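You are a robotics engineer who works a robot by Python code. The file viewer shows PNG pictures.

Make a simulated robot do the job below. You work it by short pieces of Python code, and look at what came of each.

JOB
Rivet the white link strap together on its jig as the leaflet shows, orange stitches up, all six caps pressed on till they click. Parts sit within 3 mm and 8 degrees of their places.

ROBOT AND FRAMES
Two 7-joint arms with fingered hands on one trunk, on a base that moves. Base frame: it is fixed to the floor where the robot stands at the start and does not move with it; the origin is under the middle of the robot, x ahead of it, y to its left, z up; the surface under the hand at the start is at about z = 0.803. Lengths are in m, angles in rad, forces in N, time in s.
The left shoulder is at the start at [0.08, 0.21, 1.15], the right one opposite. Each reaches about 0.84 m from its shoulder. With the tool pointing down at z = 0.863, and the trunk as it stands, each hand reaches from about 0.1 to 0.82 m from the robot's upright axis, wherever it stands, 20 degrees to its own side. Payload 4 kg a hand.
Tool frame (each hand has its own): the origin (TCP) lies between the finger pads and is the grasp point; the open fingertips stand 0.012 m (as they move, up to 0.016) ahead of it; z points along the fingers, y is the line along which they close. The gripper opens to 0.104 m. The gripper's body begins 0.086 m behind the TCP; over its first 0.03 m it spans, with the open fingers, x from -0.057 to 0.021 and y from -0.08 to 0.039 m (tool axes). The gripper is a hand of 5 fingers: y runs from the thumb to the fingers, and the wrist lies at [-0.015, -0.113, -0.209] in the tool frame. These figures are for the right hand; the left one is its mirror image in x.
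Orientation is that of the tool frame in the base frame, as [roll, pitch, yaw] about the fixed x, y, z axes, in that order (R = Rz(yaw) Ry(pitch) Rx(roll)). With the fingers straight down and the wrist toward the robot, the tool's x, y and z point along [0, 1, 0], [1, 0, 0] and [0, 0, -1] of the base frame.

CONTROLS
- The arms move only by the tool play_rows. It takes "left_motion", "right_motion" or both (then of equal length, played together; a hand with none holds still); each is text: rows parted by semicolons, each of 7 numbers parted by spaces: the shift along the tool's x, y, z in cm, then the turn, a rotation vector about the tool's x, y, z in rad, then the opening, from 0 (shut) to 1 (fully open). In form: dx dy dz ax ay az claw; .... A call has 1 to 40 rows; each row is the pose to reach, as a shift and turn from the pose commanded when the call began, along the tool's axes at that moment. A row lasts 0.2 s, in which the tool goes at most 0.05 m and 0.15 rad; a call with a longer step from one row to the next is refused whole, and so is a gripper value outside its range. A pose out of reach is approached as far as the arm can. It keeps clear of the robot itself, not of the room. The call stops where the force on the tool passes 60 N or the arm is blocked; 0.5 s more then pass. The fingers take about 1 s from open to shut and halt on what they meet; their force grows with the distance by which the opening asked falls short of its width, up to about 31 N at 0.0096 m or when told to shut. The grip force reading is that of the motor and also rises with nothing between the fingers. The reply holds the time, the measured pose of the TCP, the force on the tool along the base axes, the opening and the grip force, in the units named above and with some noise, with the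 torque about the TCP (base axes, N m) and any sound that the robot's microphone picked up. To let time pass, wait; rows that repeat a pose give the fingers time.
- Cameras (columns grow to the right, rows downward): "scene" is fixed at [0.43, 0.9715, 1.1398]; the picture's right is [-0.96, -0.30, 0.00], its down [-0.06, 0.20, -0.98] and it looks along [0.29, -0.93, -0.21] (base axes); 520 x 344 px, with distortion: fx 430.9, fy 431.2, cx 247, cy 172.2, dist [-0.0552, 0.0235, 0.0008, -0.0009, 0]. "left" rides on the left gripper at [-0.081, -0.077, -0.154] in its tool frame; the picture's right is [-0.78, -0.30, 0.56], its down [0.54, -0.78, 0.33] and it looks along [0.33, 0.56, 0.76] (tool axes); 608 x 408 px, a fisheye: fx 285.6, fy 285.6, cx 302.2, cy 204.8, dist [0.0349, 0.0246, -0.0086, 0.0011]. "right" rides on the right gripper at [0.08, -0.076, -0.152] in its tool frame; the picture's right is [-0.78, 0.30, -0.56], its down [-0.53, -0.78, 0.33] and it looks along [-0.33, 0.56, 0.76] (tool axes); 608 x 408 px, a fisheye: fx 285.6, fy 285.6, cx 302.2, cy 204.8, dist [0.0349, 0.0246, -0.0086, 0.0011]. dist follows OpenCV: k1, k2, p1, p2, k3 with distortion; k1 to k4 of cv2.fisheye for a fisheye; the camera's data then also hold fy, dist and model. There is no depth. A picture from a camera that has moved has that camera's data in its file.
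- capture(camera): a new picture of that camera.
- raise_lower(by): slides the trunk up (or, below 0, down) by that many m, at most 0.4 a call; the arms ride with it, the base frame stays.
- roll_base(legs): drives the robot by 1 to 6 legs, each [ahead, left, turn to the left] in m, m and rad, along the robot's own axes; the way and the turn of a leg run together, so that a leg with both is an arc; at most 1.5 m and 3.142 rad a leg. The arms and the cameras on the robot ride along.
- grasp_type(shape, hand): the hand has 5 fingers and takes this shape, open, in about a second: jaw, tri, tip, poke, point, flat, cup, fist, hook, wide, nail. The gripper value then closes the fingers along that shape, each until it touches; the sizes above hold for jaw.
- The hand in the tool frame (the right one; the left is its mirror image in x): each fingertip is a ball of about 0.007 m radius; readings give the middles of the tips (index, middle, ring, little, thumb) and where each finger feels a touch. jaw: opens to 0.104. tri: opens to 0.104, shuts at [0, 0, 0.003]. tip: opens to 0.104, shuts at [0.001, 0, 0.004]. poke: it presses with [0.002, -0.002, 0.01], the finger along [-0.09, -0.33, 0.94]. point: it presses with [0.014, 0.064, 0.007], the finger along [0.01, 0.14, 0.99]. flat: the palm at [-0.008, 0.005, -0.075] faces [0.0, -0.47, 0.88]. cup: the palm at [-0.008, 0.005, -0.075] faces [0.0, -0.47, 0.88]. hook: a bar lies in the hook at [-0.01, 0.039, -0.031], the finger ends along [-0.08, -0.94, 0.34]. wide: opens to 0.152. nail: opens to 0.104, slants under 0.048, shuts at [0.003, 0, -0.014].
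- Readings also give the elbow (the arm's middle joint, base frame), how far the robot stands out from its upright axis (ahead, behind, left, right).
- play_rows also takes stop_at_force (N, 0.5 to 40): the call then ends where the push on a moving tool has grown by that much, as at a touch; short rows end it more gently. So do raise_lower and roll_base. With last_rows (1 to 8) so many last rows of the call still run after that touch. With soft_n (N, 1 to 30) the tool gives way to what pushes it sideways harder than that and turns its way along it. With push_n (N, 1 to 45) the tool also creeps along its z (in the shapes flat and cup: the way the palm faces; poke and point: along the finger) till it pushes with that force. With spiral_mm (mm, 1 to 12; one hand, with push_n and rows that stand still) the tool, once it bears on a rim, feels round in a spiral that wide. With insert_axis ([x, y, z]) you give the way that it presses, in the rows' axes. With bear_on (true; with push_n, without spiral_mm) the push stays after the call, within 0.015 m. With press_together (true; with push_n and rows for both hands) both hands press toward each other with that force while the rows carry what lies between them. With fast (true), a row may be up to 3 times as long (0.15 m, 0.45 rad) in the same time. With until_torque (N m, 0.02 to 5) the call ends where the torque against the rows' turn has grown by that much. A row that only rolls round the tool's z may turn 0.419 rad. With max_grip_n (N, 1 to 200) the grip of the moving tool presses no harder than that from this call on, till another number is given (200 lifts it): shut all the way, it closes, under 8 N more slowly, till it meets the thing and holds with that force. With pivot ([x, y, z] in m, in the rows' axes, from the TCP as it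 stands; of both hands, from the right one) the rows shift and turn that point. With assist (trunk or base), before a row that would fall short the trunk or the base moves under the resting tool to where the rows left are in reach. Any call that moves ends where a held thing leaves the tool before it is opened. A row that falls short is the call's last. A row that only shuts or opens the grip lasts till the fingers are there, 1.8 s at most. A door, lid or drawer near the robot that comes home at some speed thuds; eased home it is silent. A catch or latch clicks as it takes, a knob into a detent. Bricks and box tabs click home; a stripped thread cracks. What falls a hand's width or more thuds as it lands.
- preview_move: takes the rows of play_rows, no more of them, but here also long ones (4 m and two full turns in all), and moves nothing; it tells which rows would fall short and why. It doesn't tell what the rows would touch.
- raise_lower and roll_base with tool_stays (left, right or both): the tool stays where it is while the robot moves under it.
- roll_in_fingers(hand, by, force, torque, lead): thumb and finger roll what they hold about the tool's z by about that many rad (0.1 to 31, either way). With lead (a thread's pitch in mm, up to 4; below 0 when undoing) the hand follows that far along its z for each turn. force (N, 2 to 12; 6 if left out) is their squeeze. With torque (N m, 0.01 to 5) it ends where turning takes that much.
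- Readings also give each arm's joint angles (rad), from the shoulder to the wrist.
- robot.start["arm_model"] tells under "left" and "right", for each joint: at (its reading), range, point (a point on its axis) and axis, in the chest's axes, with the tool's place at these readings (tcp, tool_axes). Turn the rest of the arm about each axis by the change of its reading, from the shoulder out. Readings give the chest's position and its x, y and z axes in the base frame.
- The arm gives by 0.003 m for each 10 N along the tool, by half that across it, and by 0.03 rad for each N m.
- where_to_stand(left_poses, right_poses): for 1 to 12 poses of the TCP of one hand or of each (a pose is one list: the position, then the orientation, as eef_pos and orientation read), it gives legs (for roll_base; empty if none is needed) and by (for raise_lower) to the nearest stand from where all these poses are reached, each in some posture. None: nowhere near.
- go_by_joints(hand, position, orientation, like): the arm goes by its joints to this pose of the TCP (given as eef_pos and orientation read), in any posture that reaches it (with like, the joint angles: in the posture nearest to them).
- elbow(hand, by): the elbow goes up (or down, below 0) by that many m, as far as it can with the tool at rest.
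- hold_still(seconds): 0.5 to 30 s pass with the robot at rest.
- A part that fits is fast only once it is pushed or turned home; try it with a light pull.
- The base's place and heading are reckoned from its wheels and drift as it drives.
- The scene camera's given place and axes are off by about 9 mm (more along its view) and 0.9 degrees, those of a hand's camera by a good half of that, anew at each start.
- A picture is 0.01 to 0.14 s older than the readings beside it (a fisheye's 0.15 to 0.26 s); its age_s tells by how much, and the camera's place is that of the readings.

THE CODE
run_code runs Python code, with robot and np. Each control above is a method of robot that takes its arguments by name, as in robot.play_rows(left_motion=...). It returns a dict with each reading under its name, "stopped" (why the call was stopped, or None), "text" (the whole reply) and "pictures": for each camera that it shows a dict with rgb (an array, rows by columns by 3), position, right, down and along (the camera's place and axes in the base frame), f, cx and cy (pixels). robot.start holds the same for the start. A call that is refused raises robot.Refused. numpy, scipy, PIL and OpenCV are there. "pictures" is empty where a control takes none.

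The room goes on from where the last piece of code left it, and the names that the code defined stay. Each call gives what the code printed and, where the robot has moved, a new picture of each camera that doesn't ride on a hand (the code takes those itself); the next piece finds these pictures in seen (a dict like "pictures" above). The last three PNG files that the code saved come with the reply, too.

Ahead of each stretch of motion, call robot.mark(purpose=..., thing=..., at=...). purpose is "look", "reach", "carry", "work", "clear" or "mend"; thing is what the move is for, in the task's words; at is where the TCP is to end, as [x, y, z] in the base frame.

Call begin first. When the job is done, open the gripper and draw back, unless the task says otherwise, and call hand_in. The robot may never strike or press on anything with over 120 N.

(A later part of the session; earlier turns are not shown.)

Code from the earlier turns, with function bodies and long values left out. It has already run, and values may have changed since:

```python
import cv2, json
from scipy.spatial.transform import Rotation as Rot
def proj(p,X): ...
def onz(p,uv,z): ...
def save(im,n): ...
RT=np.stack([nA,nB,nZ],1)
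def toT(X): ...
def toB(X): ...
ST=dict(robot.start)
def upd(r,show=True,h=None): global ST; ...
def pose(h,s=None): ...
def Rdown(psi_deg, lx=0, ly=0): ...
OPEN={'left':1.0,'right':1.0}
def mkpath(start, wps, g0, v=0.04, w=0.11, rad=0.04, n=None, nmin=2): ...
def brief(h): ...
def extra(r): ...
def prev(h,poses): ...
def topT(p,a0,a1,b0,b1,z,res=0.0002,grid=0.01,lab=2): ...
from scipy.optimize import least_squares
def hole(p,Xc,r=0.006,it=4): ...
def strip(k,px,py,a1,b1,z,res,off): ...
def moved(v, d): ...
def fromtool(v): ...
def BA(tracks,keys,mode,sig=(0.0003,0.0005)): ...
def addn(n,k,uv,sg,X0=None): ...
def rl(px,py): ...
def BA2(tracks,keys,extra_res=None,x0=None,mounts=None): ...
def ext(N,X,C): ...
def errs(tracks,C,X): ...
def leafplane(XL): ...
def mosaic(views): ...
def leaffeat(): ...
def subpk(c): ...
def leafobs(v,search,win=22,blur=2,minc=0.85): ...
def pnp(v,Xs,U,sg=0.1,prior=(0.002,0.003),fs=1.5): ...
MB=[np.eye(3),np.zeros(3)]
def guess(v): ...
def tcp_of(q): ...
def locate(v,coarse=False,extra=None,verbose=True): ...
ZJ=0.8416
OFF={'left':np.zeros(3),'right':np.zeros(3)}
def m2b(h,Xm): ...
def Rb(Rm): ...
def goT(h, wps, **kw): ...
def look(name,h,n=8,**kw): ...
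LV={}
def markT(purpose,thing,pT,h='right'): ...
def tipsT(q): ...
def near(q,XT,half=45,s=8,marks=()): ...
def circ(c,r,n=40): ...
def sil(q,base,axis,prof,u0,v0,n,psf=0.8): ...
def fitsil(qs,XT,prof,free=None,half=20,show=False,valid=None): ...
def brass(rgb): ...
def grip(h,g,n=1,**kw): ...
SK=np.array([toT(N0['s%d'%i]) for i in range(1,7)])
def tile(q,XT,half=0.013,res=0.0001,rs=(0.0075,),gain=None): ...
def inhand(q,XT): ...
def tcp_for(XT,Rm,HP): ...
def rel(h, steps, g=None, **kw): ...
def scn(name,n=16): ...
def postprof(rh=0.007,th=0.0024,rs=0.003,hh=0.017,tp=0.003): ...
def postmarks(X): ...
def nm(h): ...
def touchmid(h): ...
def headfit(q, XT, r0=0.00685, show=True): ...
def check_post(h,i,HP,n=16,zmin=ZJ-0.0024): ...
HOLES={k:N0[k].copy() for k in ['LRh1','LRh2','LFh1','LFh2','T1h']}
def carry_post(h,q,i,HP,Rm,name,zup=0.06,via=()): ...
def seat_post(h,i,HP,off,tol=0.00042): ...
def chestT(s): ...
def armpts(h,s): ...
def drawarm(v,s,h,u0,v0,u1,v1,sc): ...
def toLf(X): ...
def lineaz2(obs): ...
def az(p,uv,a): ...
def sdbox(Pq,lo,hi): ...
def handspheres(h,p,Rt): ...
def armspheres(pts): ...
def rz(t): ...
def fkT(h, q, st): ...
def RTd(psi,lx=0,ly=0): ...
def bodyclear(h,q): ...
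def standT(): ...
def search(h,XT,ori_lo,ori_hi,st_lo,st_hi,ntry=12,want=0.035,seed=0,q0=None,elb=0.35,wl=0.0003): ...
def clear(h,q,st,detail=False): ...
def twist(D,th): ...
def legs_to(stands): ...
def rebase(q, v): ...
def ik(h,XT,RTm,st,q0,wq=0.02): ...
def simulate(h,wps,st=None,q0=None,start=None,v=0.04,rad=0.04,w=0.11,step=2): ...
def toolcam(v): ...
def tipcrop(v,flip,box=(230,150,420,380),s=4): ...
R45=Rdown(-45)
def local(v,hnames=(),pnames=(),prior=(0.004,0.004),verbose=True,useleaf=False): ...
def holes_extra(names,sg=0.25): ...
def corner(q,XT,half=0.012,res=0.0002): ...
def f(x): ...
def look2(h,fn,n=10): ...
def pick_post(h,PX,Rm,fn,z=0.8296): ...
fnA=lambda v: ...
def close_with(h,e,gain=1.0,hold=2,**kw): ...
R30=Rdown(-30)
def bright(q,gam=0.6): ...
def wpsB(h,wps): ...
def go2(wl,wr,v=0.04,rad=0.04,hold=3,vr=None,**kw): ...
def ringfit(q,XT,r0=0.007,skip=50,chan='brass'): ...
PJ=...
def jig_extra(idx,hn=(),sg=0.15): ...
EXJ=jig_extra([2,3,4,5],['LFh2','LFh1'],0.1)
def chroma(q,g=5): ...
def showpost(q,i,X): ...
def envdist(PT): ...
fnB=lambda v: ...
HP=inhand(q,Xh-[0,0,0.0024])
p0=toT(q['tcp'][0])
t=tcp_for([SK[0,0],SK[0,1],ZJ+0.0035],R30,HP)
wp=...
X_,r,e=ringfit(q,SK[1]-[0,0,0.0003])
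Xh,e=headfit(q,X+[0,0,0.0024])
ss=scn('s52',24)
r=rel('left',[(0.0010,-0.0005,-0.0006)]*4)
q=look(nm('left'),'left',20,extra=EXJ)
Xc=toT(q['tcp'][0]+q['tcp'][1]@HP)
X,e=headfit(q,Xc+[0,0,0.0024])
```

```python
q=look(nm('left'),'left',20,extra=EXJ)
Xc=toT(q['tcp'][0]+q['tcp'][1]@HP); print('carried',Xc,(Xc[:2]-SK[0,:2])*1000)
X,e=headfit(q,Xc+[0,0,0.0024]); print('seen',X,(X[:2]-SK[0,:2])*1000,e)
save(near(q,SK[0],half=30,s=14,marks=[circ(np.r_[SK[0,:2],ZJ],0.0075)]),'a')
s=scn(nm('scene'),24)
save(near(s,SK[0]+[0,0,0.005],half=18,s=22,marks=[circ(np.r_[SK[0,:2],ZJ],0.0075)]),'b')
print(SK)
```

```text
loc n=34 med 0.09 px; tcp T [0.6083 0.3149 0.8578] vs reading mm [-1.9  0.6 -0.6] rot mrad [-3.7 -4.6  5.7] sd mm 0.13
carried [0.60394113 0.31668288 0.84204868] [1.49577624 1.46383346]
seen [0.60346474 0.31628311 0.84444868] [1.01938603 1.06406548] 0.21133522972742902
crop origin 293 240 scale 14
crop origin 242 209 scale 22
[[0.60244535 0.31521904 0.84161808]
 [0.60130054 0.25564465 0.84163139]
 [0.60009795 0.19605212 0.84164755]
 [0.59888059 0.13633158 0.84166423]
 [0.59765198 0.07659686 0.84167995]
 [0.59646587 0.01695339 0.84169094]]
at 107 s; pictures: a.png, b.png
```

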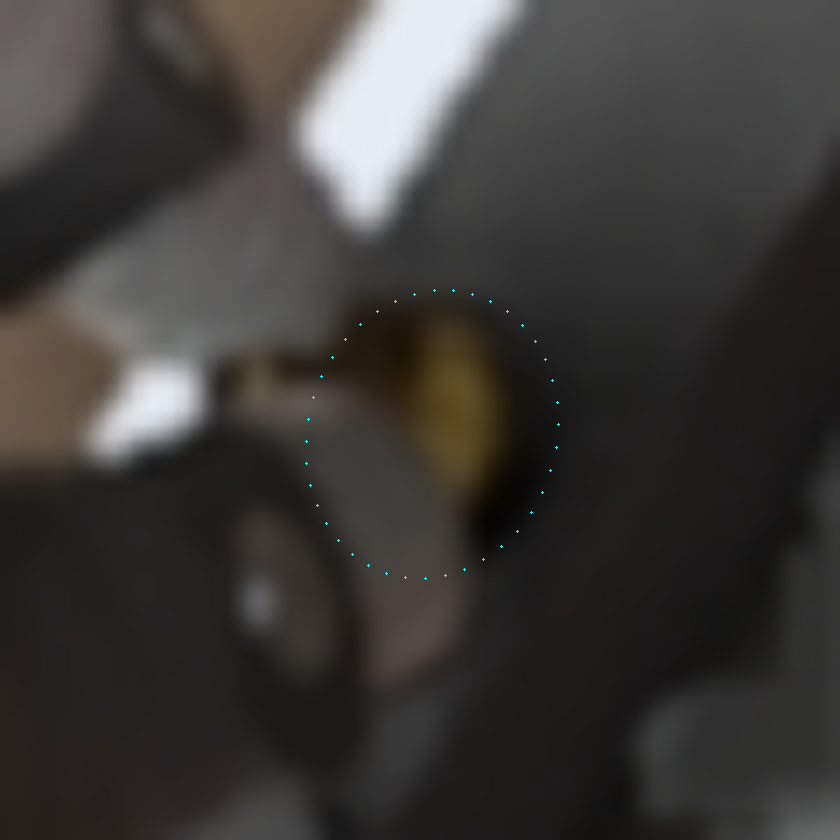

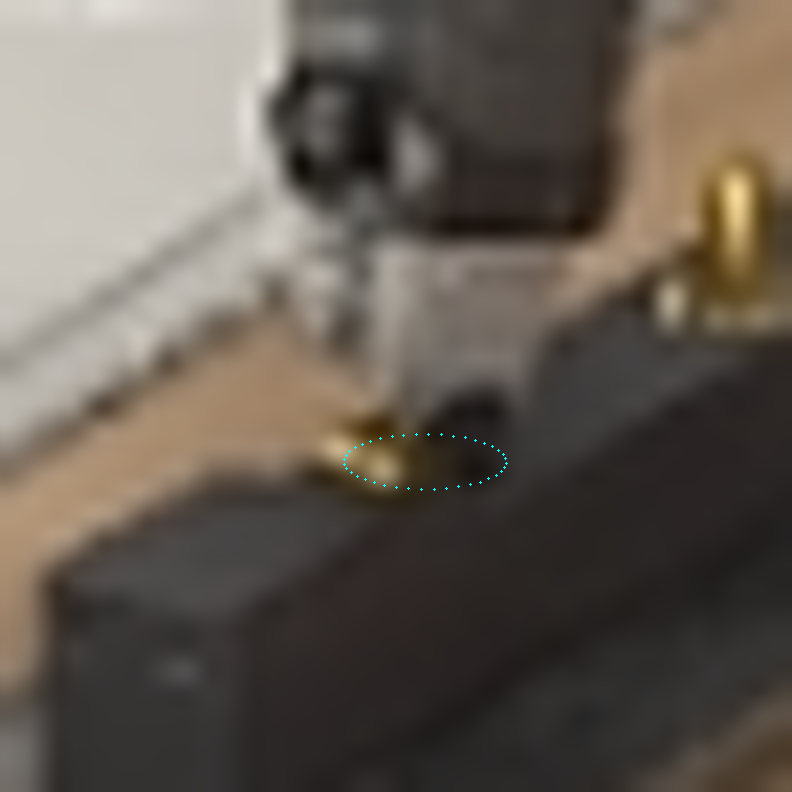

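```python
r=rel('left',[(-0.0009,-0.0010,-0.0003)]*4)
q=look(nm('left'),'left',20,extra=EXJ)
Xc=toT(q['tcp'][0]+q['tcp'][1]@HP); print('carried',Xc,(Xc[:2]-SK[0,:2])*1000)
X,e=headfit(q,Xc+[0,0,0.0024]); print('seen',X,(X[:2]-SK[0,:2])*1000,e)
showpost(q,0,Xc)
s=scn(nm('scene'),24)
save(near(s,SK[0]+[0,0,0.005],half=18,s=22,marks=[circ(np.r_[SK[0,:2],ZJ],0.0075)]),'a')
```

```text
> left_mean force: [-0.09, 0.24, 0.0]
  > left_touch: [[-0.0006, -0.0013, 0.0039], -, -, -, [-0.0014, -0.0077, 0.0042]]
  > right_mean force: [0.04, 0.22, 0.16]
  > left joints allow a turn about the tool's z of: [4.014, -0.524]
left T [0.6058 0.3046 0.8575] F [0.4, 0.0, -0.6] gap 0.0 grip 5.3 q [0.661, 0.757, -1.363, 1.991, 0.244, -1.688, 0.99] t 108.0 chest z 1.1474
loc n=35 med 0.08 px; tcp T [0.6072 0.3129 0.8575] vs reading mm [-1.1 -0.1 -1.6] rot mrad [-3.3 -4.8  5.5] sd mm 0.13
carried [0.60284516 0.31465433 0.84173432] [ 0.39980694 -0.56471312]
seen [0.60272638 0.31420366 0.84413432] [ 0.28102624 -1.01538189] 0.1464879143017983
crop origin 242 209 scale 22
at 108 s; pictures: scene, b.png, a.png
```

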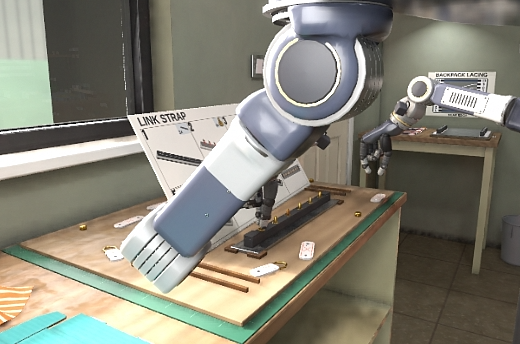

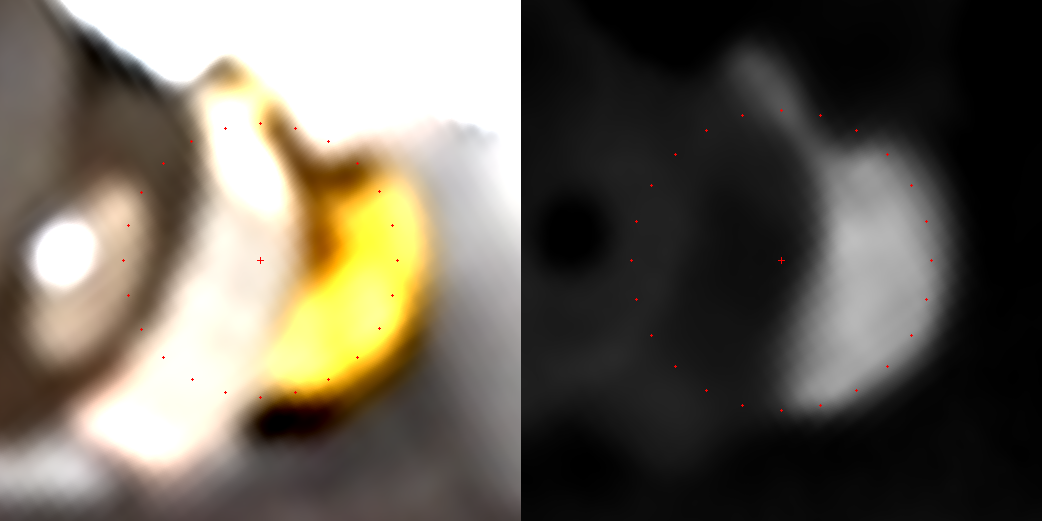

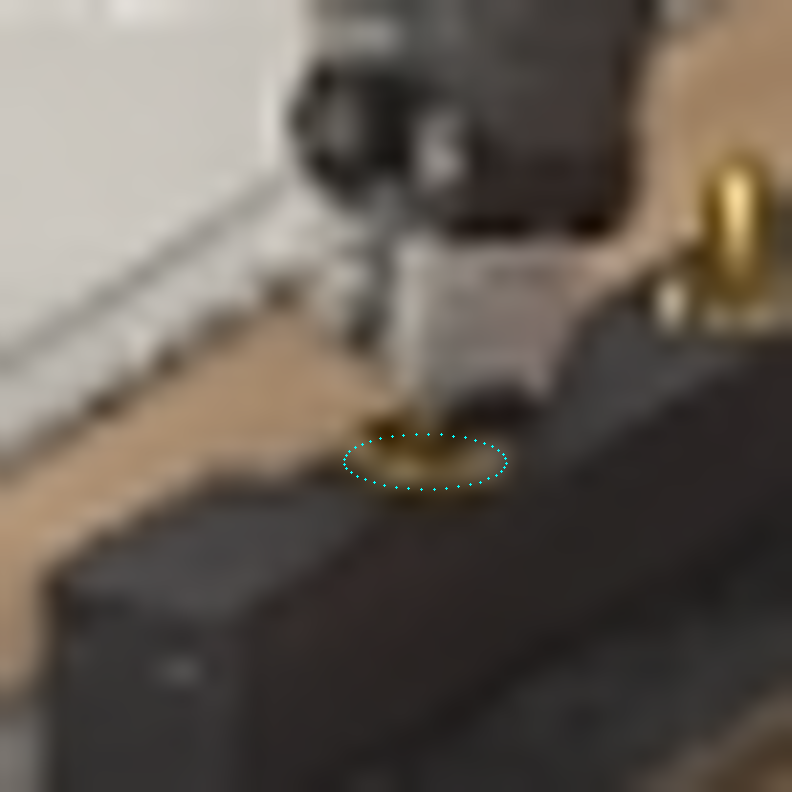

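```python
r=rel('left',[(-0.0001,0.0004,-0.0004),(-0.0001,0.0005,-0.0013),(-0.0001,0.0005,-0.0022),(-0.0001,0.0005,-0.003)]+[(-0.0001,0.0005,-0.003)]*3)
q=look(nm('left'),'left',20,extra=EXJ)
Xc=toT(q['tcp'][0]+q['tcp'][1]@HP); print('carried',Xc,(Xc-SK[0])*1000)
Xg=Xc.copy(); Xg[2]=max(Xg[2],ZJ-0.0025)
X,e=headfit(q,Xg+[0,0,0.0024]); print('seen',X,(X[:2]-SK[0,:2])*1000,e)
showpost(q,0,Xc)
s=scn(nm('scene'),24)
save(near(s,SK[0]+[0,0,0.005],half=18,s=22,marks=[circ(np.r_[SK[0,:2],ZJ],0.0075)]),'a')
```

```text
> left_mean force: [-0.12, 0.02, -0.33]
  > left_touch: [[-0.0005, -0.0001, 0.0043], -, -, -, [-0.0014, -0.0061, 0.0032]]
  > right_mean force: [-0.02, -0.08, -0.2]
  > left joints allow a turn about the tool's z of: [4.014, -0.524]
left T [0.6058 0.3052 0.8573] F [-0.7, 0.2, 0.2] gap 0.0 grip 4.5 q [0.668, 0.752, -1.37, 1.991, 0.239, -1.681, 0.988] t 109.7 chest z 1.1474
loc n=34 med 0.09 px; tcp T [0.6072 0.3136 0.8555] vs reading mm [-1.1 -0.  -3.4] rot mrad [-3.6 -4.4  5.8] sd mm 0.15
carried [0.60283741 0.31533745 0.83974748] [ 0.39205432  0.11840404 -1.8706019 ]
seen [0.60128559 0.31461258 0.84214748] [-1.15975976 -0.6064627 ] 0.19006790458039352
crop origin 242 209 scale 22
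at 110 s; pictures: scene, b.png, a.png
```

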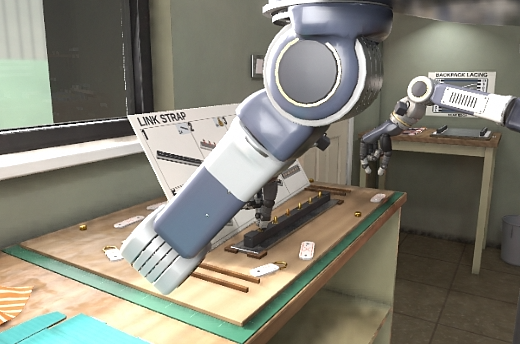

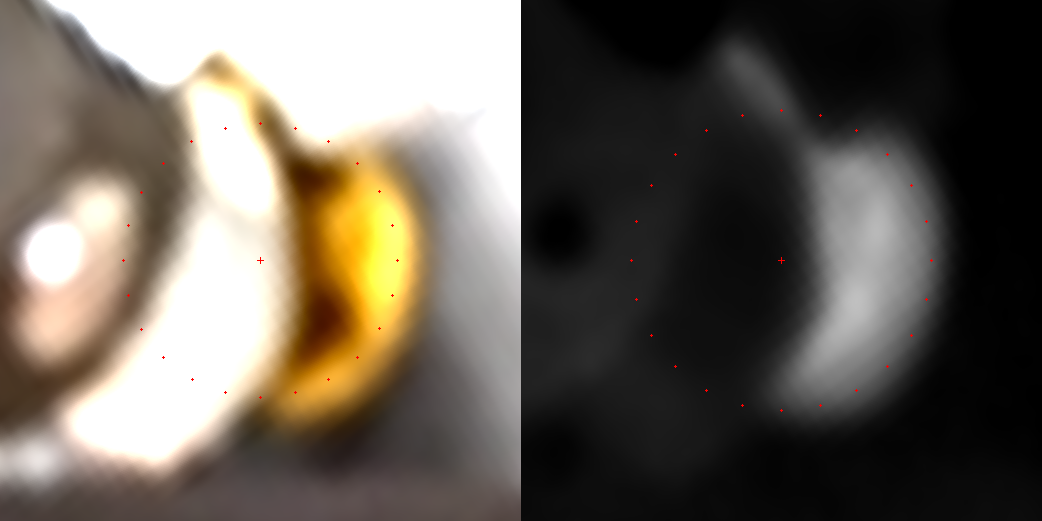

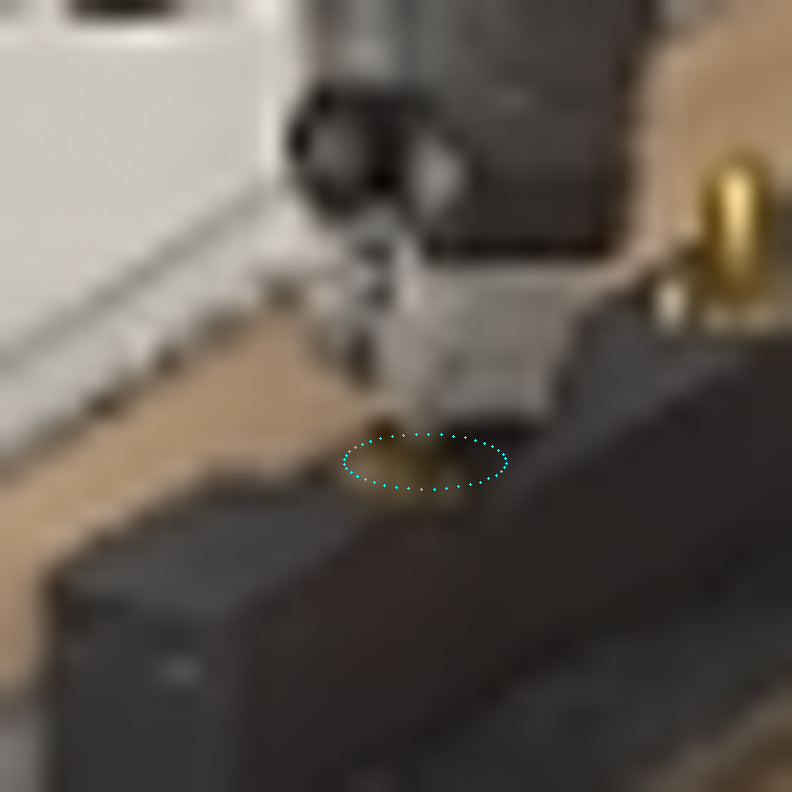

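```python
ks=[k for k in LV if k.startswith('l')][-3:]
print(ks)
ims=[]
for k in ks[1:]:
    qq=LV[k]; b=dict(qq); b['rgb']=np.clip((qq['rgbf']/255)**0.6*330,0,255).astype(np.uint8)
    ims.append(near(b,SK[0],half=20,s=16,marks=[circ(np.r_[SK[0,:2],ZJ],0.0075)]))
save(np.hstack(ims),'a')
print(ST['text'])
```

```text
['l110', 'l112', 'l114']
crop origin 300 251 scale 16
crop origin 299 250 scale 16
time_s: 109.7
left_eef_pos: [0.6611, 0.1519, 0.8573]
left_orientation: [3.139, 0.001, 0.79]
left_wrist_force: [-0.7, 0.2, 0.2]
left_mean force: [-0.12, 0.02, -0.33]
left_wrist_torque: [0.03, 0.0, 0.0]
left_finger_gap: 0.0
left_gripper_force: 4.5
left_shape: tip
left_fingertips: [[-0.0026, 0.0036, 0.004], [0.0083, -0.003, -0.0575], [0.0252, -0.005, -0.0653], [0.0359, -0.0057, -0.069], [0.0008, -0.0128, 0.0022]]
left_touch: [[-0.0005, -0.0001, 0.0043], -, -, -, [-0.0014, -0.0061, 0.0032]]
left_joint angles: [0.668, 0.752, -1.37, 1.991, 0.239, -1.681, 0.988]
left_elbow: [0.6961, 0.4889, 0.924]
right_eef_pos: [0.4392, -0.2042, 0.9041]
right_orientation: [3.141, -0.003, 1.23]
right_wrist_force: [0.3, 1.2, 0.3]
right_mean force: [-0.02, -0.08, -0.2]
right_wrist_torque: [0.02, 0.01, 0.03]
right_finger_gap: 0.0177
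right_gripper_force: 0.1
right_shape: tip
right_fingertips: [[0.0002, 0.016, 0.004], [-0.0071, -0.0035, -0.0474], [-0.0252, -0.007, -0.0545], [-0.037, -0.0079, -0.0622], [0.0006, -0.0163, 0.0028]]
right_joint angles: [0.997, 1.25, -1.278, 1.346, 1.358, -1.143, -0.281]
right_elbow: [0.0758, -0.0258, 1.0455]
left joints allow a turn about the tool's z of: [4.014, -0.524]
trunk travel left (down, up): [-0.524, 0.316]
robot x, y, heading: [0.2842, 0.4387, -0.867]
stands out: [0.641, 0.27, 0.423, 0.528]
chest position: [0.2862, 0.4317, 1.1474]
chest axes: [[0.6481, -0.7616, -0.0026], [0.7616, 0.6481, 0.0007], [0.0012, -0.0024, 1.0]]
at 110 s; pictures: a.png
```

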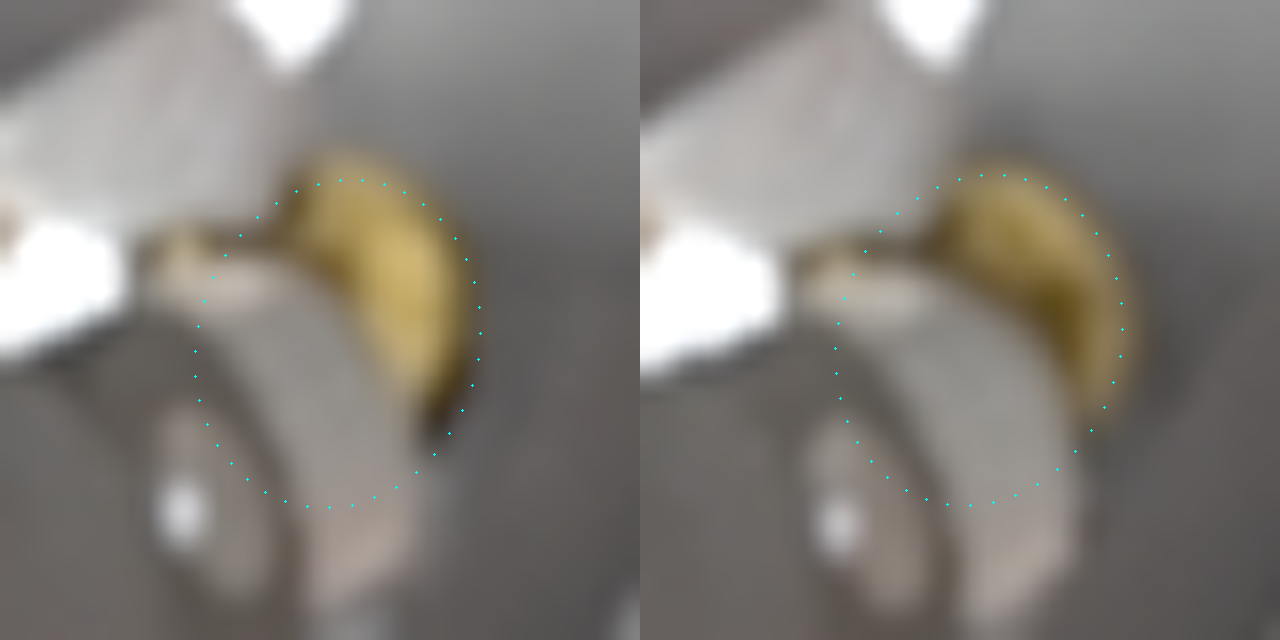

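```python
r=rel('left',[(0.0003,0.0003,0.0004),(0.0008,0.0010,0.0004),(0.0012,0.0014,0.0)]+[(0.0012,0.0014,-0.0003)]*3)
q=look(nm('left'),'left',20,extra=EXJ)
Xc=toT(q['tcp'][0]+q['tcp'][1]@HP); print('carried',Xc,(Xc-SK[0])*1000)
Xg=Xc.copy(); Xg[2]=max(Xg[2],ZJ-0.0025)
X,e=headfit(q,Xg+[0,0,0.0024]); print('seen',X,(X[:2]-SK[0,:2])*1000,e)
showpost(q,0,Xc)
b=dict(q); b['rgb']=np.clip((q['rgbf']/255)**0.6*330,0,255).astype(np.uint8)
save(near(b,SK[0],half=20,s=16,marks=[circ(np.r_[SK[0,:2],ZJ],0.0075)]),'a')
```

```text
> left_mean force: [-0.36, -0.55, -0.06]
  > left_touch: [[-0.001, 0.0, 0.0043], -, -, -, [-0.0016, -0.006, 0.0036]]
  > right_mean force: [-0.22, -0.13, 0.14]
  > left joints allow a turn about the tool's z of: [4.014, -0.524]
left T [0.6074 0.3075 0.8555] F [-0.4, 0.3, -0.7] gap 0.0 grip 5.1 q [0.679, 0.749, -1.374, 1.997, 0.239, -1.679, 0.981] t 111.0 chest z 1.1474
loc n=33 med 0.09 px; tcp T [0.6075 0.3154 0.8549] vs reading mm [-2.3 -0.5 -2.1] rot mrad [-4.6 -5.2  5.1] sd mm 0.13
carried [0.60317073 0.31710163 0.83914974] [ 0.72537771  1.88258173 -2.46834547]
seen [0.60335704 0.31597834 0.84154974] [0.91169048 0.75929212] 0.12169636251950783
crop origin 300 248 scale 16
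at 111 s; pictures: scene, b.png, a.png
```

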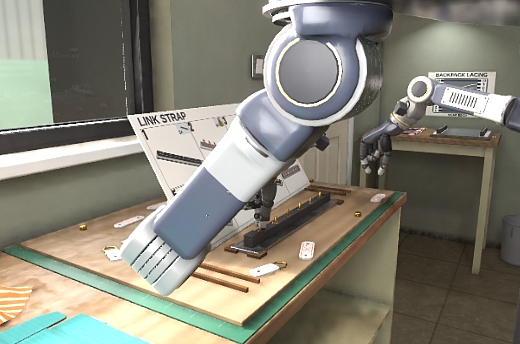

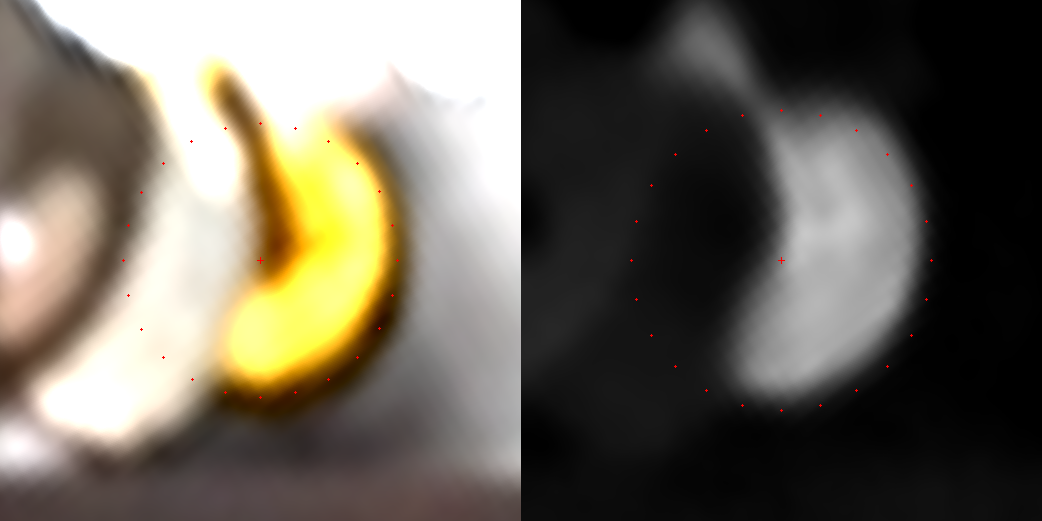

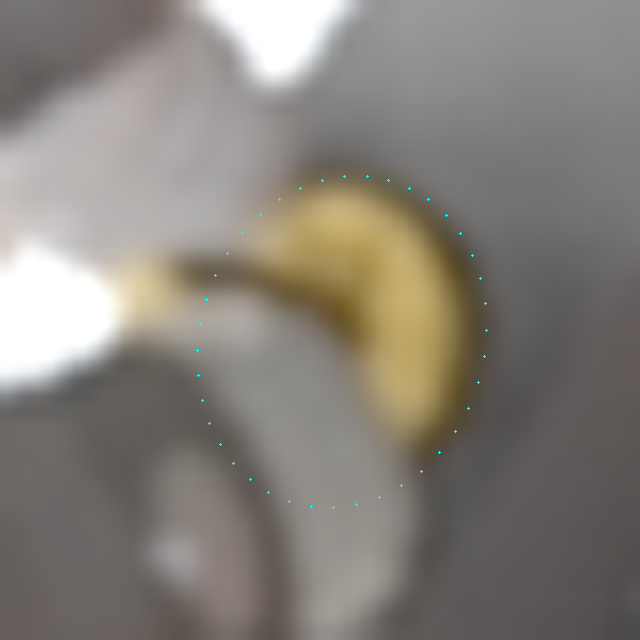

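```python
markT('clear','post',[0.6075,0.325,0.895],'left')
r=rel('left',[(0,0,0,0.09),(0,0,0,0.17),(0,0,0.002,0.17),(0,0,0.008,0.17),(0,0.001,0.018,0.17),(0,0.004,0.029,0.17),(0,0.008,0.037,0.17),(0,0.01,0.04,0.17)]+[(0,0.01,0.04,0.17)]*2)
q=look(nm('left'),'left',20,extra=EXJ)
X,r_,e=ringfit(q,SK[0]); print(X,r_,e,(X-SK[0])*1000)
save(near(q,SK[0]+[0,0,0.004],half=25,s=14,marks=postmarks(np.r_[X[:2],ZJ-0.0024])),'a')
s=scn(nm('scene'),24)
save(near(s,SK[2]+[0,0,0.005],half=55,s=9),'b')
```

```text
> left_mean force: [-0.18, -0.08, 0.08]
  > right_mean force: [0.46, -0.23, 0.42]
  > left joints allow a turn about the tool's z of: [4.014, -0.349]
left T [0.6083 0.3176 0.8965] F [0.3, 0.1, -0.4] gap 0.0154 grip 0.1 q [0.639, 0.834, -1.264, 2.058, 0.342, -1.796, 0.974] t 114.6 chest z 1.1476
loc n=40 med 0.06 px; tcp T [0.6087 0.3256 0.8961] vs reading mm [-1.9 -0.4 -1.9] rot mrad [-4.2 -4.4  6.1] sd mm 0.15
[0.60299655 0.31478311 0.84161808] 0.006969458361244347 0.15508319572844995 [ 0.55120207 -0.43593951  0.        ]
crop origin 326 241 scale 14
crop origin 232 157 scale 9
at 115 s; pictures: scene, a.png, b.png
```

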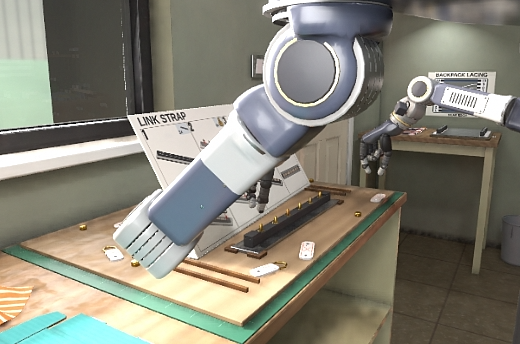

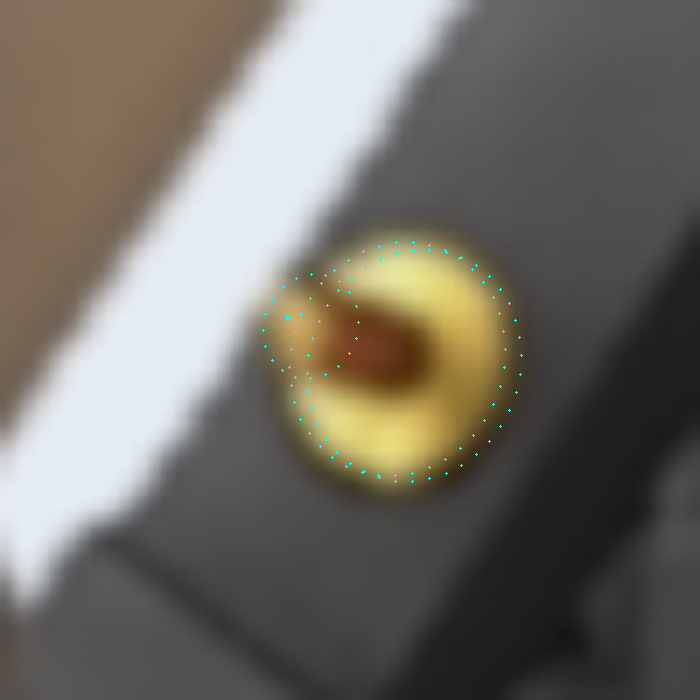

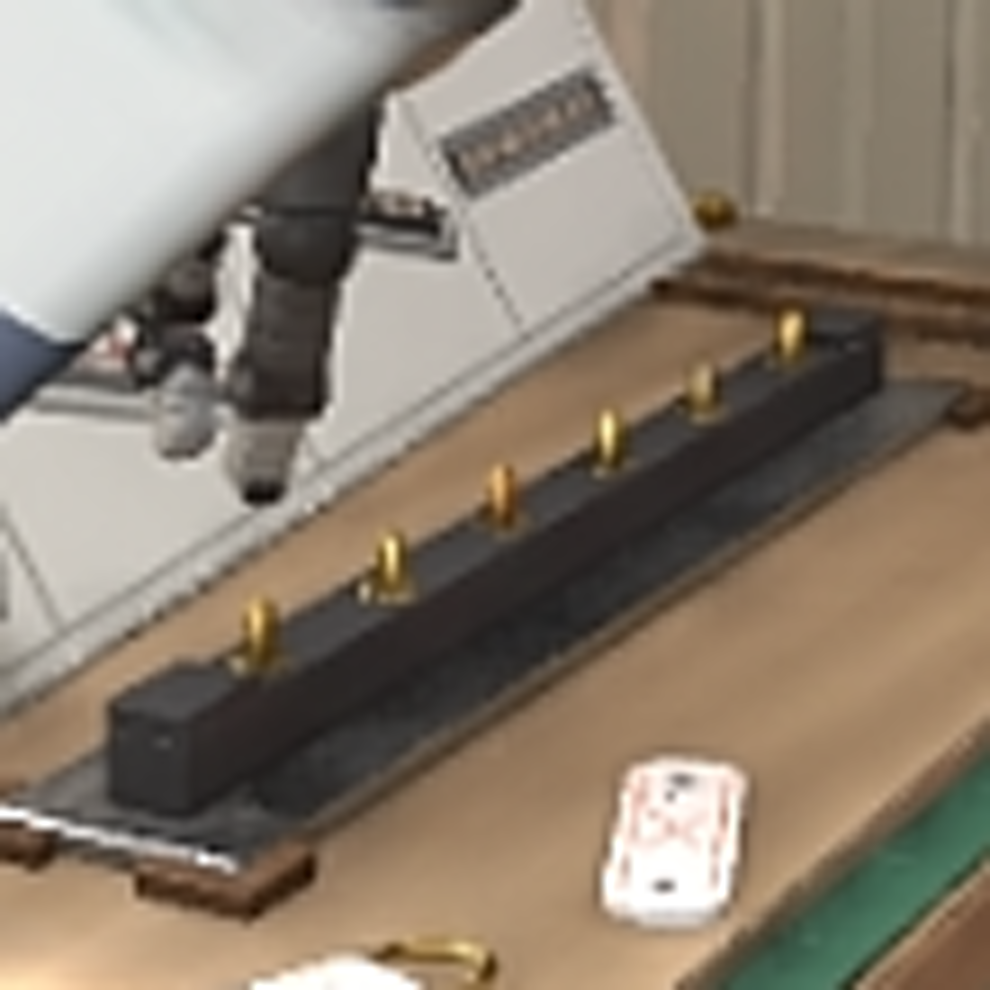

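```python
PJ[0]=X.copy(); print(PJ)
markT('reach','lower link',[0.484,-0.1416,0.83],'right')
r=robot.grasp_type(shape='nail',hand='right'); upd(r,False); extra(r); brief('right'); OPEN['right']=1.0
print([l for l in r['text'].split('\n') if l.startswith('right')])
q=look(nm('right'),'right',12)
save(q['rgb'],'a')
for n in ['LRh1','LRh2']:
    X_,uv,d=hole(q,HOLES[n]); print(n,toT(HOLES[n]),toT(X_),uv,d)
save(topT(q,0.44,0.54,-0.21,-0.07,0.817,res=0.00015),'b')
```

```text
{2: array([0.60071795, 0.19600212, 0.84134755]), 3: array([0.59839059, 0.13589158, 0.84136423]), 4: array([0.59820198, 0.07635686, 0.84137995]), 5: array([0.59596587, 0.01682339, 0.84139094]), 1: array([0.60157614, 0.25521643, 0.84133139]), 0: array([0.60299655, 0.31478311, 0.84161808])}
right T [ 0.4752 -0.0935  0.9041] F [0.2, -0.9, 0.1] gap 0.0986 grip 0.1 q [0.997, 1.25, -1.279, 1.346, 1.358, -1.143, -0.281] t 115.5 chest z 1.1476
['right_eef_pos: [0.4392, -0.2042, 0.9041]', 'right_orientation: [3.141, -0.003, 1.23]', 'right_wrist_force: [0.2, -0.9, 0.1]', 'right_wrist_torque: [0.02, 0.0, -0.02]', 'right_finger_gap: 0.0986', 'right_gripper_force: 0.1', 'right_shape: nail', 'right_fingertips: [[0.0004, 0.0586, 0.0014], [-0.0071, -0.0035, -0.0474], [-0.0252, -0.007, -0.0545], [-0.037, -0.0079, -0.0622], [0.0002, -0.0577, 0.0017]]', 'right_joint angles: [0.997, 1.25, -1.279, 1.346, 1.358, -1.143, -0.281]', 'right_elbow: [0.0758, -0.0258, 1.0455]']
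loc n=32 med 0.08 px; tcp T [ 0.4846 -0.0843  0.9053] vs reading mm [ 2.7  2.2 -0.3] rot mrad [0.4 2.  3.7] sd mm 0.54
LRh1 [ 0.48402676 -0.11168787  0.817     ] [ 0.48399802 -0.11189278  0.81699996] [271.41122234 279.85707078] 0.005936124
LRh2 [ 0.48418709 -0.17150904  0.817     ] [ 0.48675637 -0.17297557  0.81699988] [319.33392145 297.44566201] 0.005518229
at 116 s; pictures: scene, a.png, b.png
```

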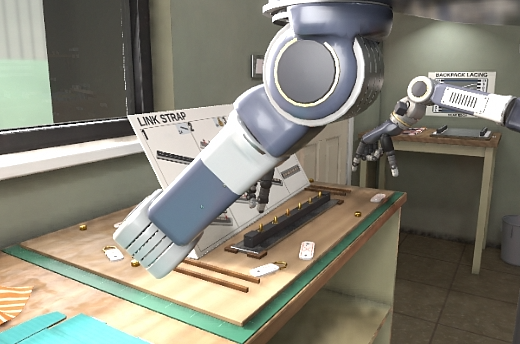

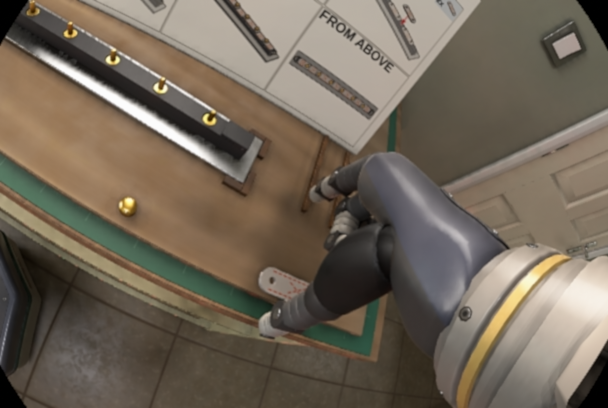

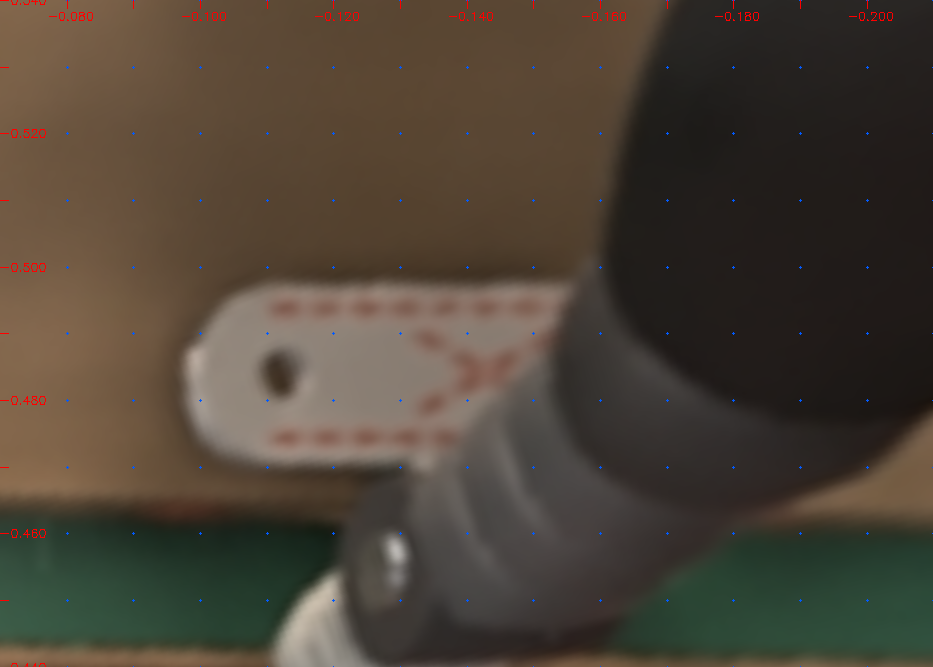

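```python
R0=Rdown(0)
print(prev('right',mkpath(pose('right'),wpsB('right',[([0.485,-0.1416,0.85],R0,0.36),([0.485,-0.1416,0.805],R0,0.36)]),1.0)))
r=goT('right',[([0.485,-0.135,0.872],R0,0.5),([0.485,-0.1416,0.838],R0,0.36)],v=0.025,hold=3)
print(ST['right_fingertips'])
q=look(nm('right'),'right',12,extra=holes_extra(['LRh1']))
save(q['rgb'],'a')
save(near(q,toT(q['tcp'][0]),half=60,s=8,marks=[tipsT(q)]),'b'); print(tipsT(q))
```

```text
every row is in reach
right fingertips at the last pose, as now bent (base frame): [[0.483, -0.274, 0.802], [0.421, -0.266, 0.851], [0.414, -0.282, 0.859], [0.41, -0.293, 0.866], [0.371, -0.245, 0.802]]
  > left_mean force: [0.16, -0.18, 0.16]
  > right_mean force: [0.21, -0.04, 0.07]
  > right joints allow a turn about the tool's z of: [2.618, -0.698]
right T [ 0.4783 -0.1499  0.8367] F [-0.3, -0.4, 0.1] gap 0.0369 grip 0.0 q [0.899, 1.185, -1.251, 0.984, 1.464, -1.08, -0.695] t 117.9 chest z 1.1475
[[0.0019, 0.0264, -0.0138], [-0.0093, -0.0041, -0.0466], [-0.0252, -0.007, -0.0545], [-0.0358, -0.0075, -0.0608], [0.001, -0.0272, -0.0146]]
loc n=10 med 0.07 px; tcp T [ 0.4864 -0.1408  0.8386] vs reading mm [0.9 2.  0.4] rot mrad [-0.   1.5  3.6] sd mm 0.69
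crop origin 237 190 scale 8
[[ 0.51288747 -0.13880375  0.85224959]
 [ 0.45929531 -0.1398092   0.85338056]]
at 118 s; pictures: scene, a.png, b.png
```

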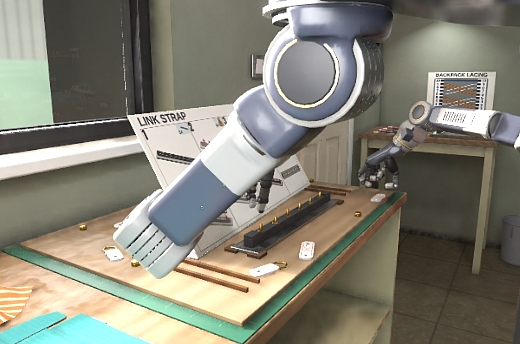

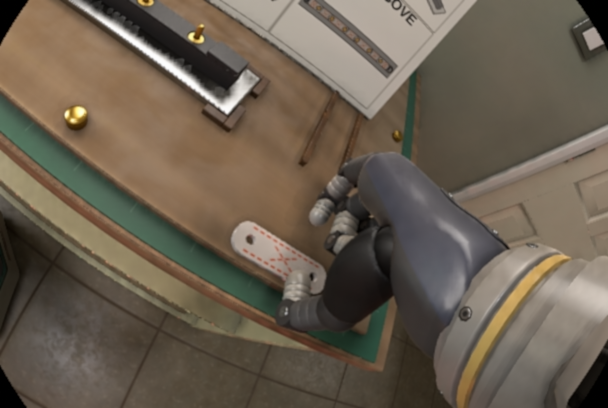

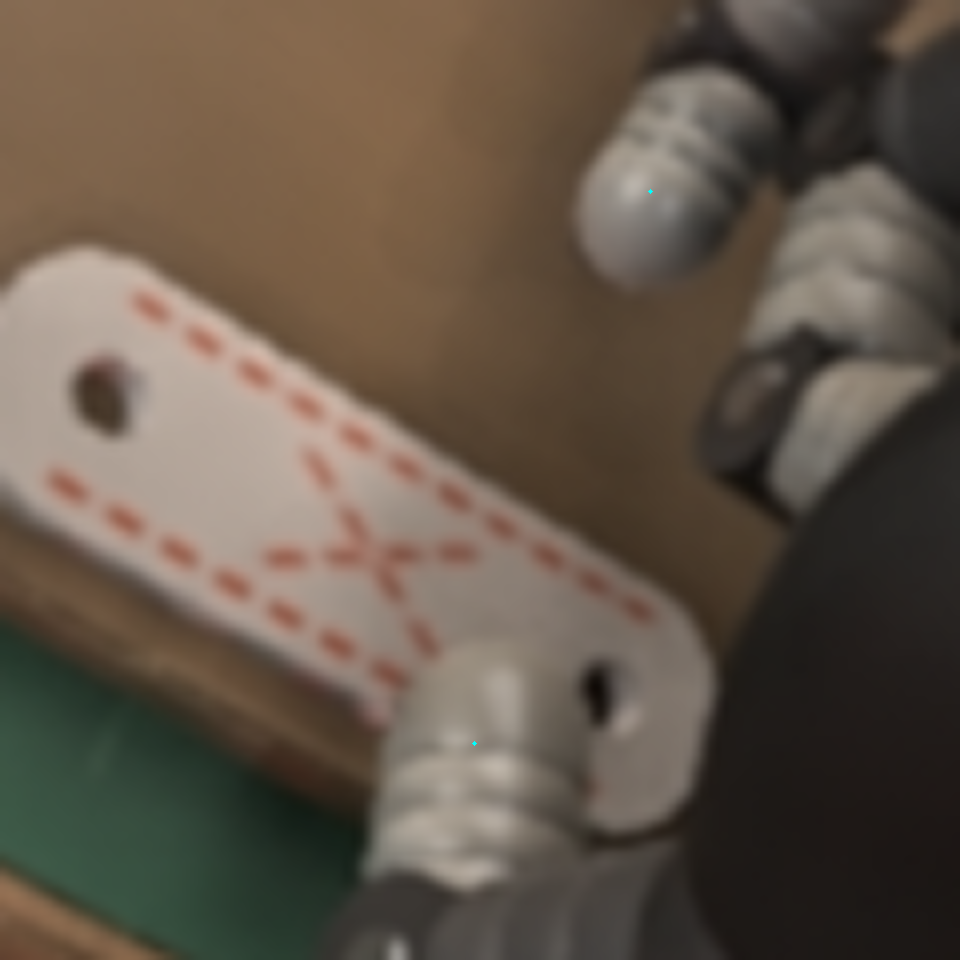

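```python
q=look(nm('right'),'right',30,extra=holes_extra(['LRh1','LRh2'])); qLR=q
for n in ['LRh1','LRh2']:
    X_,uv,d=hole(q,HOLES[n]); print(n,toT(HOLES[n]),toT(X_),uv,d)
save(topT(q,0.455,0.515,-0.195,-0.09,0.817,res=0.0001,grid=0.005),'b')
```

```text
loc n=10 med 0.07 px; tcp T [ 0.4864 -0.1408  0.8386] vs reading mm [0.9 2.  0.4] rot mrad [-0.   1.4  3.6] sd mm 0.69
LRh1 [ 0.48402676 -0.11168787  0.817     ] [ 0.48408028 -0.11167193  0.81699996] [249.32192237 239.18917376] 0.006233216
LRh2 [ 0.48418709 -0.17150904  0.817     ] [ 0.4839651  -0.1710778   0.81700004] [311.06661604 276.4125364 ] 0.005235741
at 118 s; pictures: b.png
```

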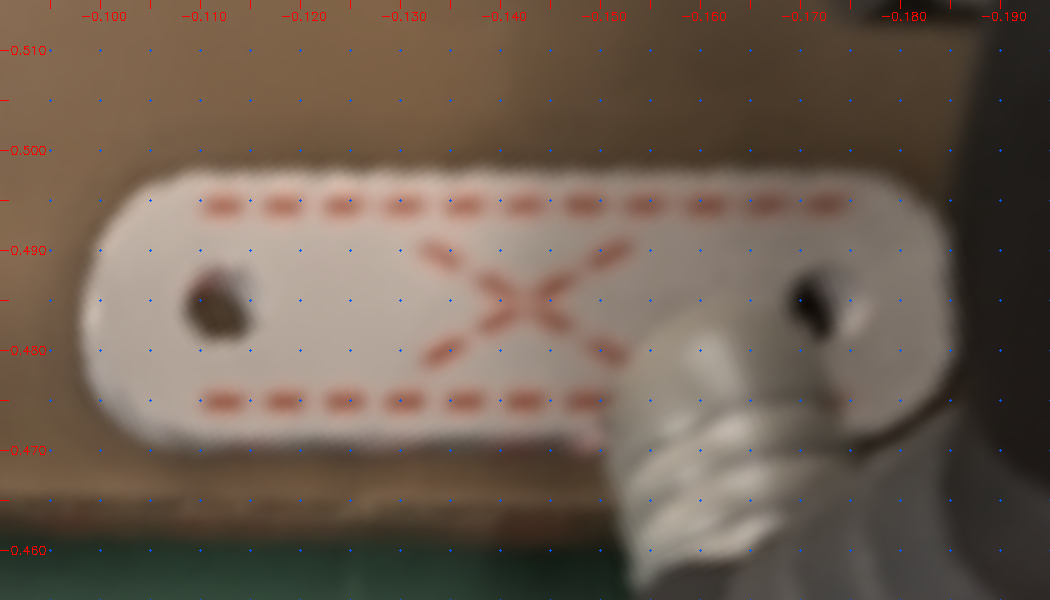

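```python
KS=0.0596/0.06
def linkmodel():
    F=[(x,y,0.) for y in (0.00985,-0.00985) for x in np.arange(-5,6)*0.006]
    F+=[(sx*0.0083,sy*0.0049,sx*sy*np.arctan2(0.0049,0.0083)) for sx in (1,-1) for sy in (1,-1)]
    F=np.array(F); F[:,:2]*=KS; return F
LM=linkmodel()
def Rz_(d): return Rot.from_euler('z',d,degrees=True).as_matrix()
def dashes(q,C,Rl,M):
    # C,Rl in table coordinates; returns model points and pixels
    i,j=np.meshgrid(np.arange(-30,31),np.arange(-22,23)); P=[];U=[];W=[]; f=q['rgbf'].astype(np.float32)
    for x,y,t in M:
        c=np.array([x,y,0.]); d=np.array([np.cos(t),np.sin(t),0]); n=np.array([-d[1],d[0],0]); ok=True
        for it in range(3):
            L=c+i[...,None]*1e-4*d+j[...,None]*1e-4*n; uv=proj(q,(C+L@Rl.T)@RT.T).astype(np.float32)
            if uv[...,0].min()<3 or uv[...,0].max()>f.shape[1]-4 or uv[...,1].min()<3 or uv[...,1].max()>f.shape[0]-4: ok=False;break
            im=cv2.remap(f,uv[...,0],uv[...,1],cv2.INTER_CUBIC); g=im[...,1]+im[...,2]; red=np.log((im[...,0]+2)/(g/2+2))
            lum=np.median(np.r_[g[0],g[-1]]); bg=np.median(np.r_[red[0],red[-1]]); pk=red[16:29,15:46].max()-bg
            if pk<0.08 or bg>0.28: ok=False;break
            dk=1-g/lum; w=np.clip(dk-0.35*dk[16:29,15:46].max(),0,None)*(red-bg>0.25*pk)
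            if w.sum()<=0: ok=False;break
            c=(L*w[...,None]).sum((0,1))/w.sum()
        if not ok: continue
        ar=(w>0).sum()*0.01; edge=np.r_[g[0],g[-1]]
        if np.linalg.norm(c[:2]-[x,y])>0.0028 or not 3<ar<16 or edge.min()<0.55*lum: continue
        P.append([x,y,0]); U.append(proj(q,toB(C+Rl@c)))
    return np.array(P).reshape(-1,3),np.array(U).reshape(-1,2)
def linkfit(q,C,Rl,sz=0.003,st=0.1,M=None,show=True,sxy=0.02):
    M=LM if M is None else M; C0=np.array(C,float); R0_=Rl.copy(); x=np.zeros(6)
    def T(x): return C0+x[:3],Rot.from_rotvec(x[3:]).as_matrix()@R0_
    for it in range(3):
        P,U=dashes(q,*T(x),M)
        if len(P)<4: print('few dashes',len(P)); return None
        def f(x):
            c,Rm=T(x); return np.r_[((proj(q,(c+P@Rm.T)@RT.T)-U)/0.12).ravel(),x[:2]/sxy,x[2]/sz,x[3:5]/st,x[5]/0.5]
        s=least_squares(f,x,loss='soft_l1',f_scale=1.5,x_scale=[.001]*3+[.03]*3); x=s.x
    c,Rm=T(x); e=np.linalg.norm(proj(q,(c+P@Rm.T)@RT.T)-U,axis=1); sd=np.sqrt(np.diag(np.linalg.inv(s.jac.T@s.jac)))
    if show: print('link n=%d med %.2f px C'%(len(P),np.median(e)),c.round(4),'yaw %.2f'%np.degrees(np.arctan2(-Rm[0,0],Rm[1,0])),'slope long %.1f across %.1f'%(np.degrees(np.arcsin(Rm[2,0])),np.degrees(np.arcsin(Rm[2,1]))),'sd',(sd[:3]*1000).round(2),np.degrees(sd[3:]).round(1))
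    return c,Rm
def Rlink(psi): return Rz_(psi+90)   # x along the link toward +b for psi=0
def linkholes(c,Rm): return np.array([c+Rm[:,0]*0.0298,c-Rm[:,0]*0.0298])
def linkmarks(c,Rm):
    return [c+np.c_[LM[:,:2],np.zeros(len(LM))]@Rm.T]+[h+(circ(np.zeros(3),0.00325,20))@Rm.T for h in linkholes(c,Rm)]
c,Rl=linkfit(qLR,[0.48465,-0.1424,0.817],Rlink(0),sz=0.003,st=0.1)
c,Rl=linkfit(qLR,[0.48465,-0.1424,0.8178],Rlink(0),sz=0.0001,st=0.002)
print(linkholes(c,Rl))
P,U=dashes(qLR,c,Rl,LM); print(np.c_[P[:,:2],np.array([(toT(onz(qLR,u,c[2]))-c)@Rl-p for p,u in zip(P,U)])[:,:2]].round(5)*1000)
save(near(qLR,c,half=50,s=9,marks=linkmarks(c,Rl)),'a')
```

```text
link n=23 med 0.10 px C [ 0.4838 -0.1417  0.8189] yaw -0.16 slope long -0.5 across 1.1 sd [0.15 0.15 0.35] [0.3 0.3 0.1]
link n=23 med 0.16 px C [ 0.4842 -0.1421  0.8179] yaw -0.15 slope long -0.3 across 0.1 sd [0.07 0.07 0.15] [0.2 0.1 0.1]
[[ 0.48430736 -0.11232396  0.81777265]
 [ 0.48415649 -0.17192273  0.81812342]]
[[-2.980e+01  9.780e+00 -1.600e-01 -2.000e-02]
 [-5.960e+00  9.780e+00 -4.800e-01 -1.100e-01]
 [ 0.000e+00  9.780e+00 -1.000e-01 -6.000e-02]
 [ 5.960e+00  9.780e+00 -5.000e-02 -4.000e-02]
 [ 1.192e+01  9.780e+00 -1.000e-02 -3.000e-02]
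 [ 1.788e+01  9.780e+00  9.000e-02 -1.000e-02]
 [ 2.384e+01  9.780e+00  7.000e-02  1.000e-02]
 [ 2.980e+01  9.780e+00  2.200e-01  6.000e-02]
 [-2.980e+01 -9.780e+00  2.000e-02 -1.700e-01]
 [-2.384e+01 -9.780e+00 -3.500e-01 -1.500e-01]
 [-1.788e+01 -9.780e+00 -3.600e-01 -1.000e-02]
 [-1.192e+01 -9.780e+00 -1.000e-02 -3.000e-02]
 [-5.960e+00 -9.780e+00  2.000e-02 -5.000e-02]
 [ 0.000e+00 -9.780e+00 -2.400e-01  1.000e-02]
 [ 5.960e+00 -9.780e+00  1.000e-02  8.000e-02]
 [ 1.192e+01 -9.780e+00  2.200e-01  1.100e-01]
 [ 1.788e+01 -9.780e+00  2.800e-01  1.400e-01]
 [ 2.384e+01 -9.780e+00  2.900e-01  1.600e-01]
 [ 2.980e+01 -9.780e+00  3.300e-01  1.700e-01]
 [ 8.240e+00  4.870e+00 -1.100e-01 -1.000e-02]
 [ 8.240e+00 -4.870e+00 -7.000e-02  2.000e-01]
 [-8.240e+00  4.870e+00  1.000e-02 -3.000e-02]
 [-8.240e+00 -4.870e+00 -5.000e-02 -2.000e-02]]
crop origin 233 208 scale 9
at 118 s; pictures: a.png
```

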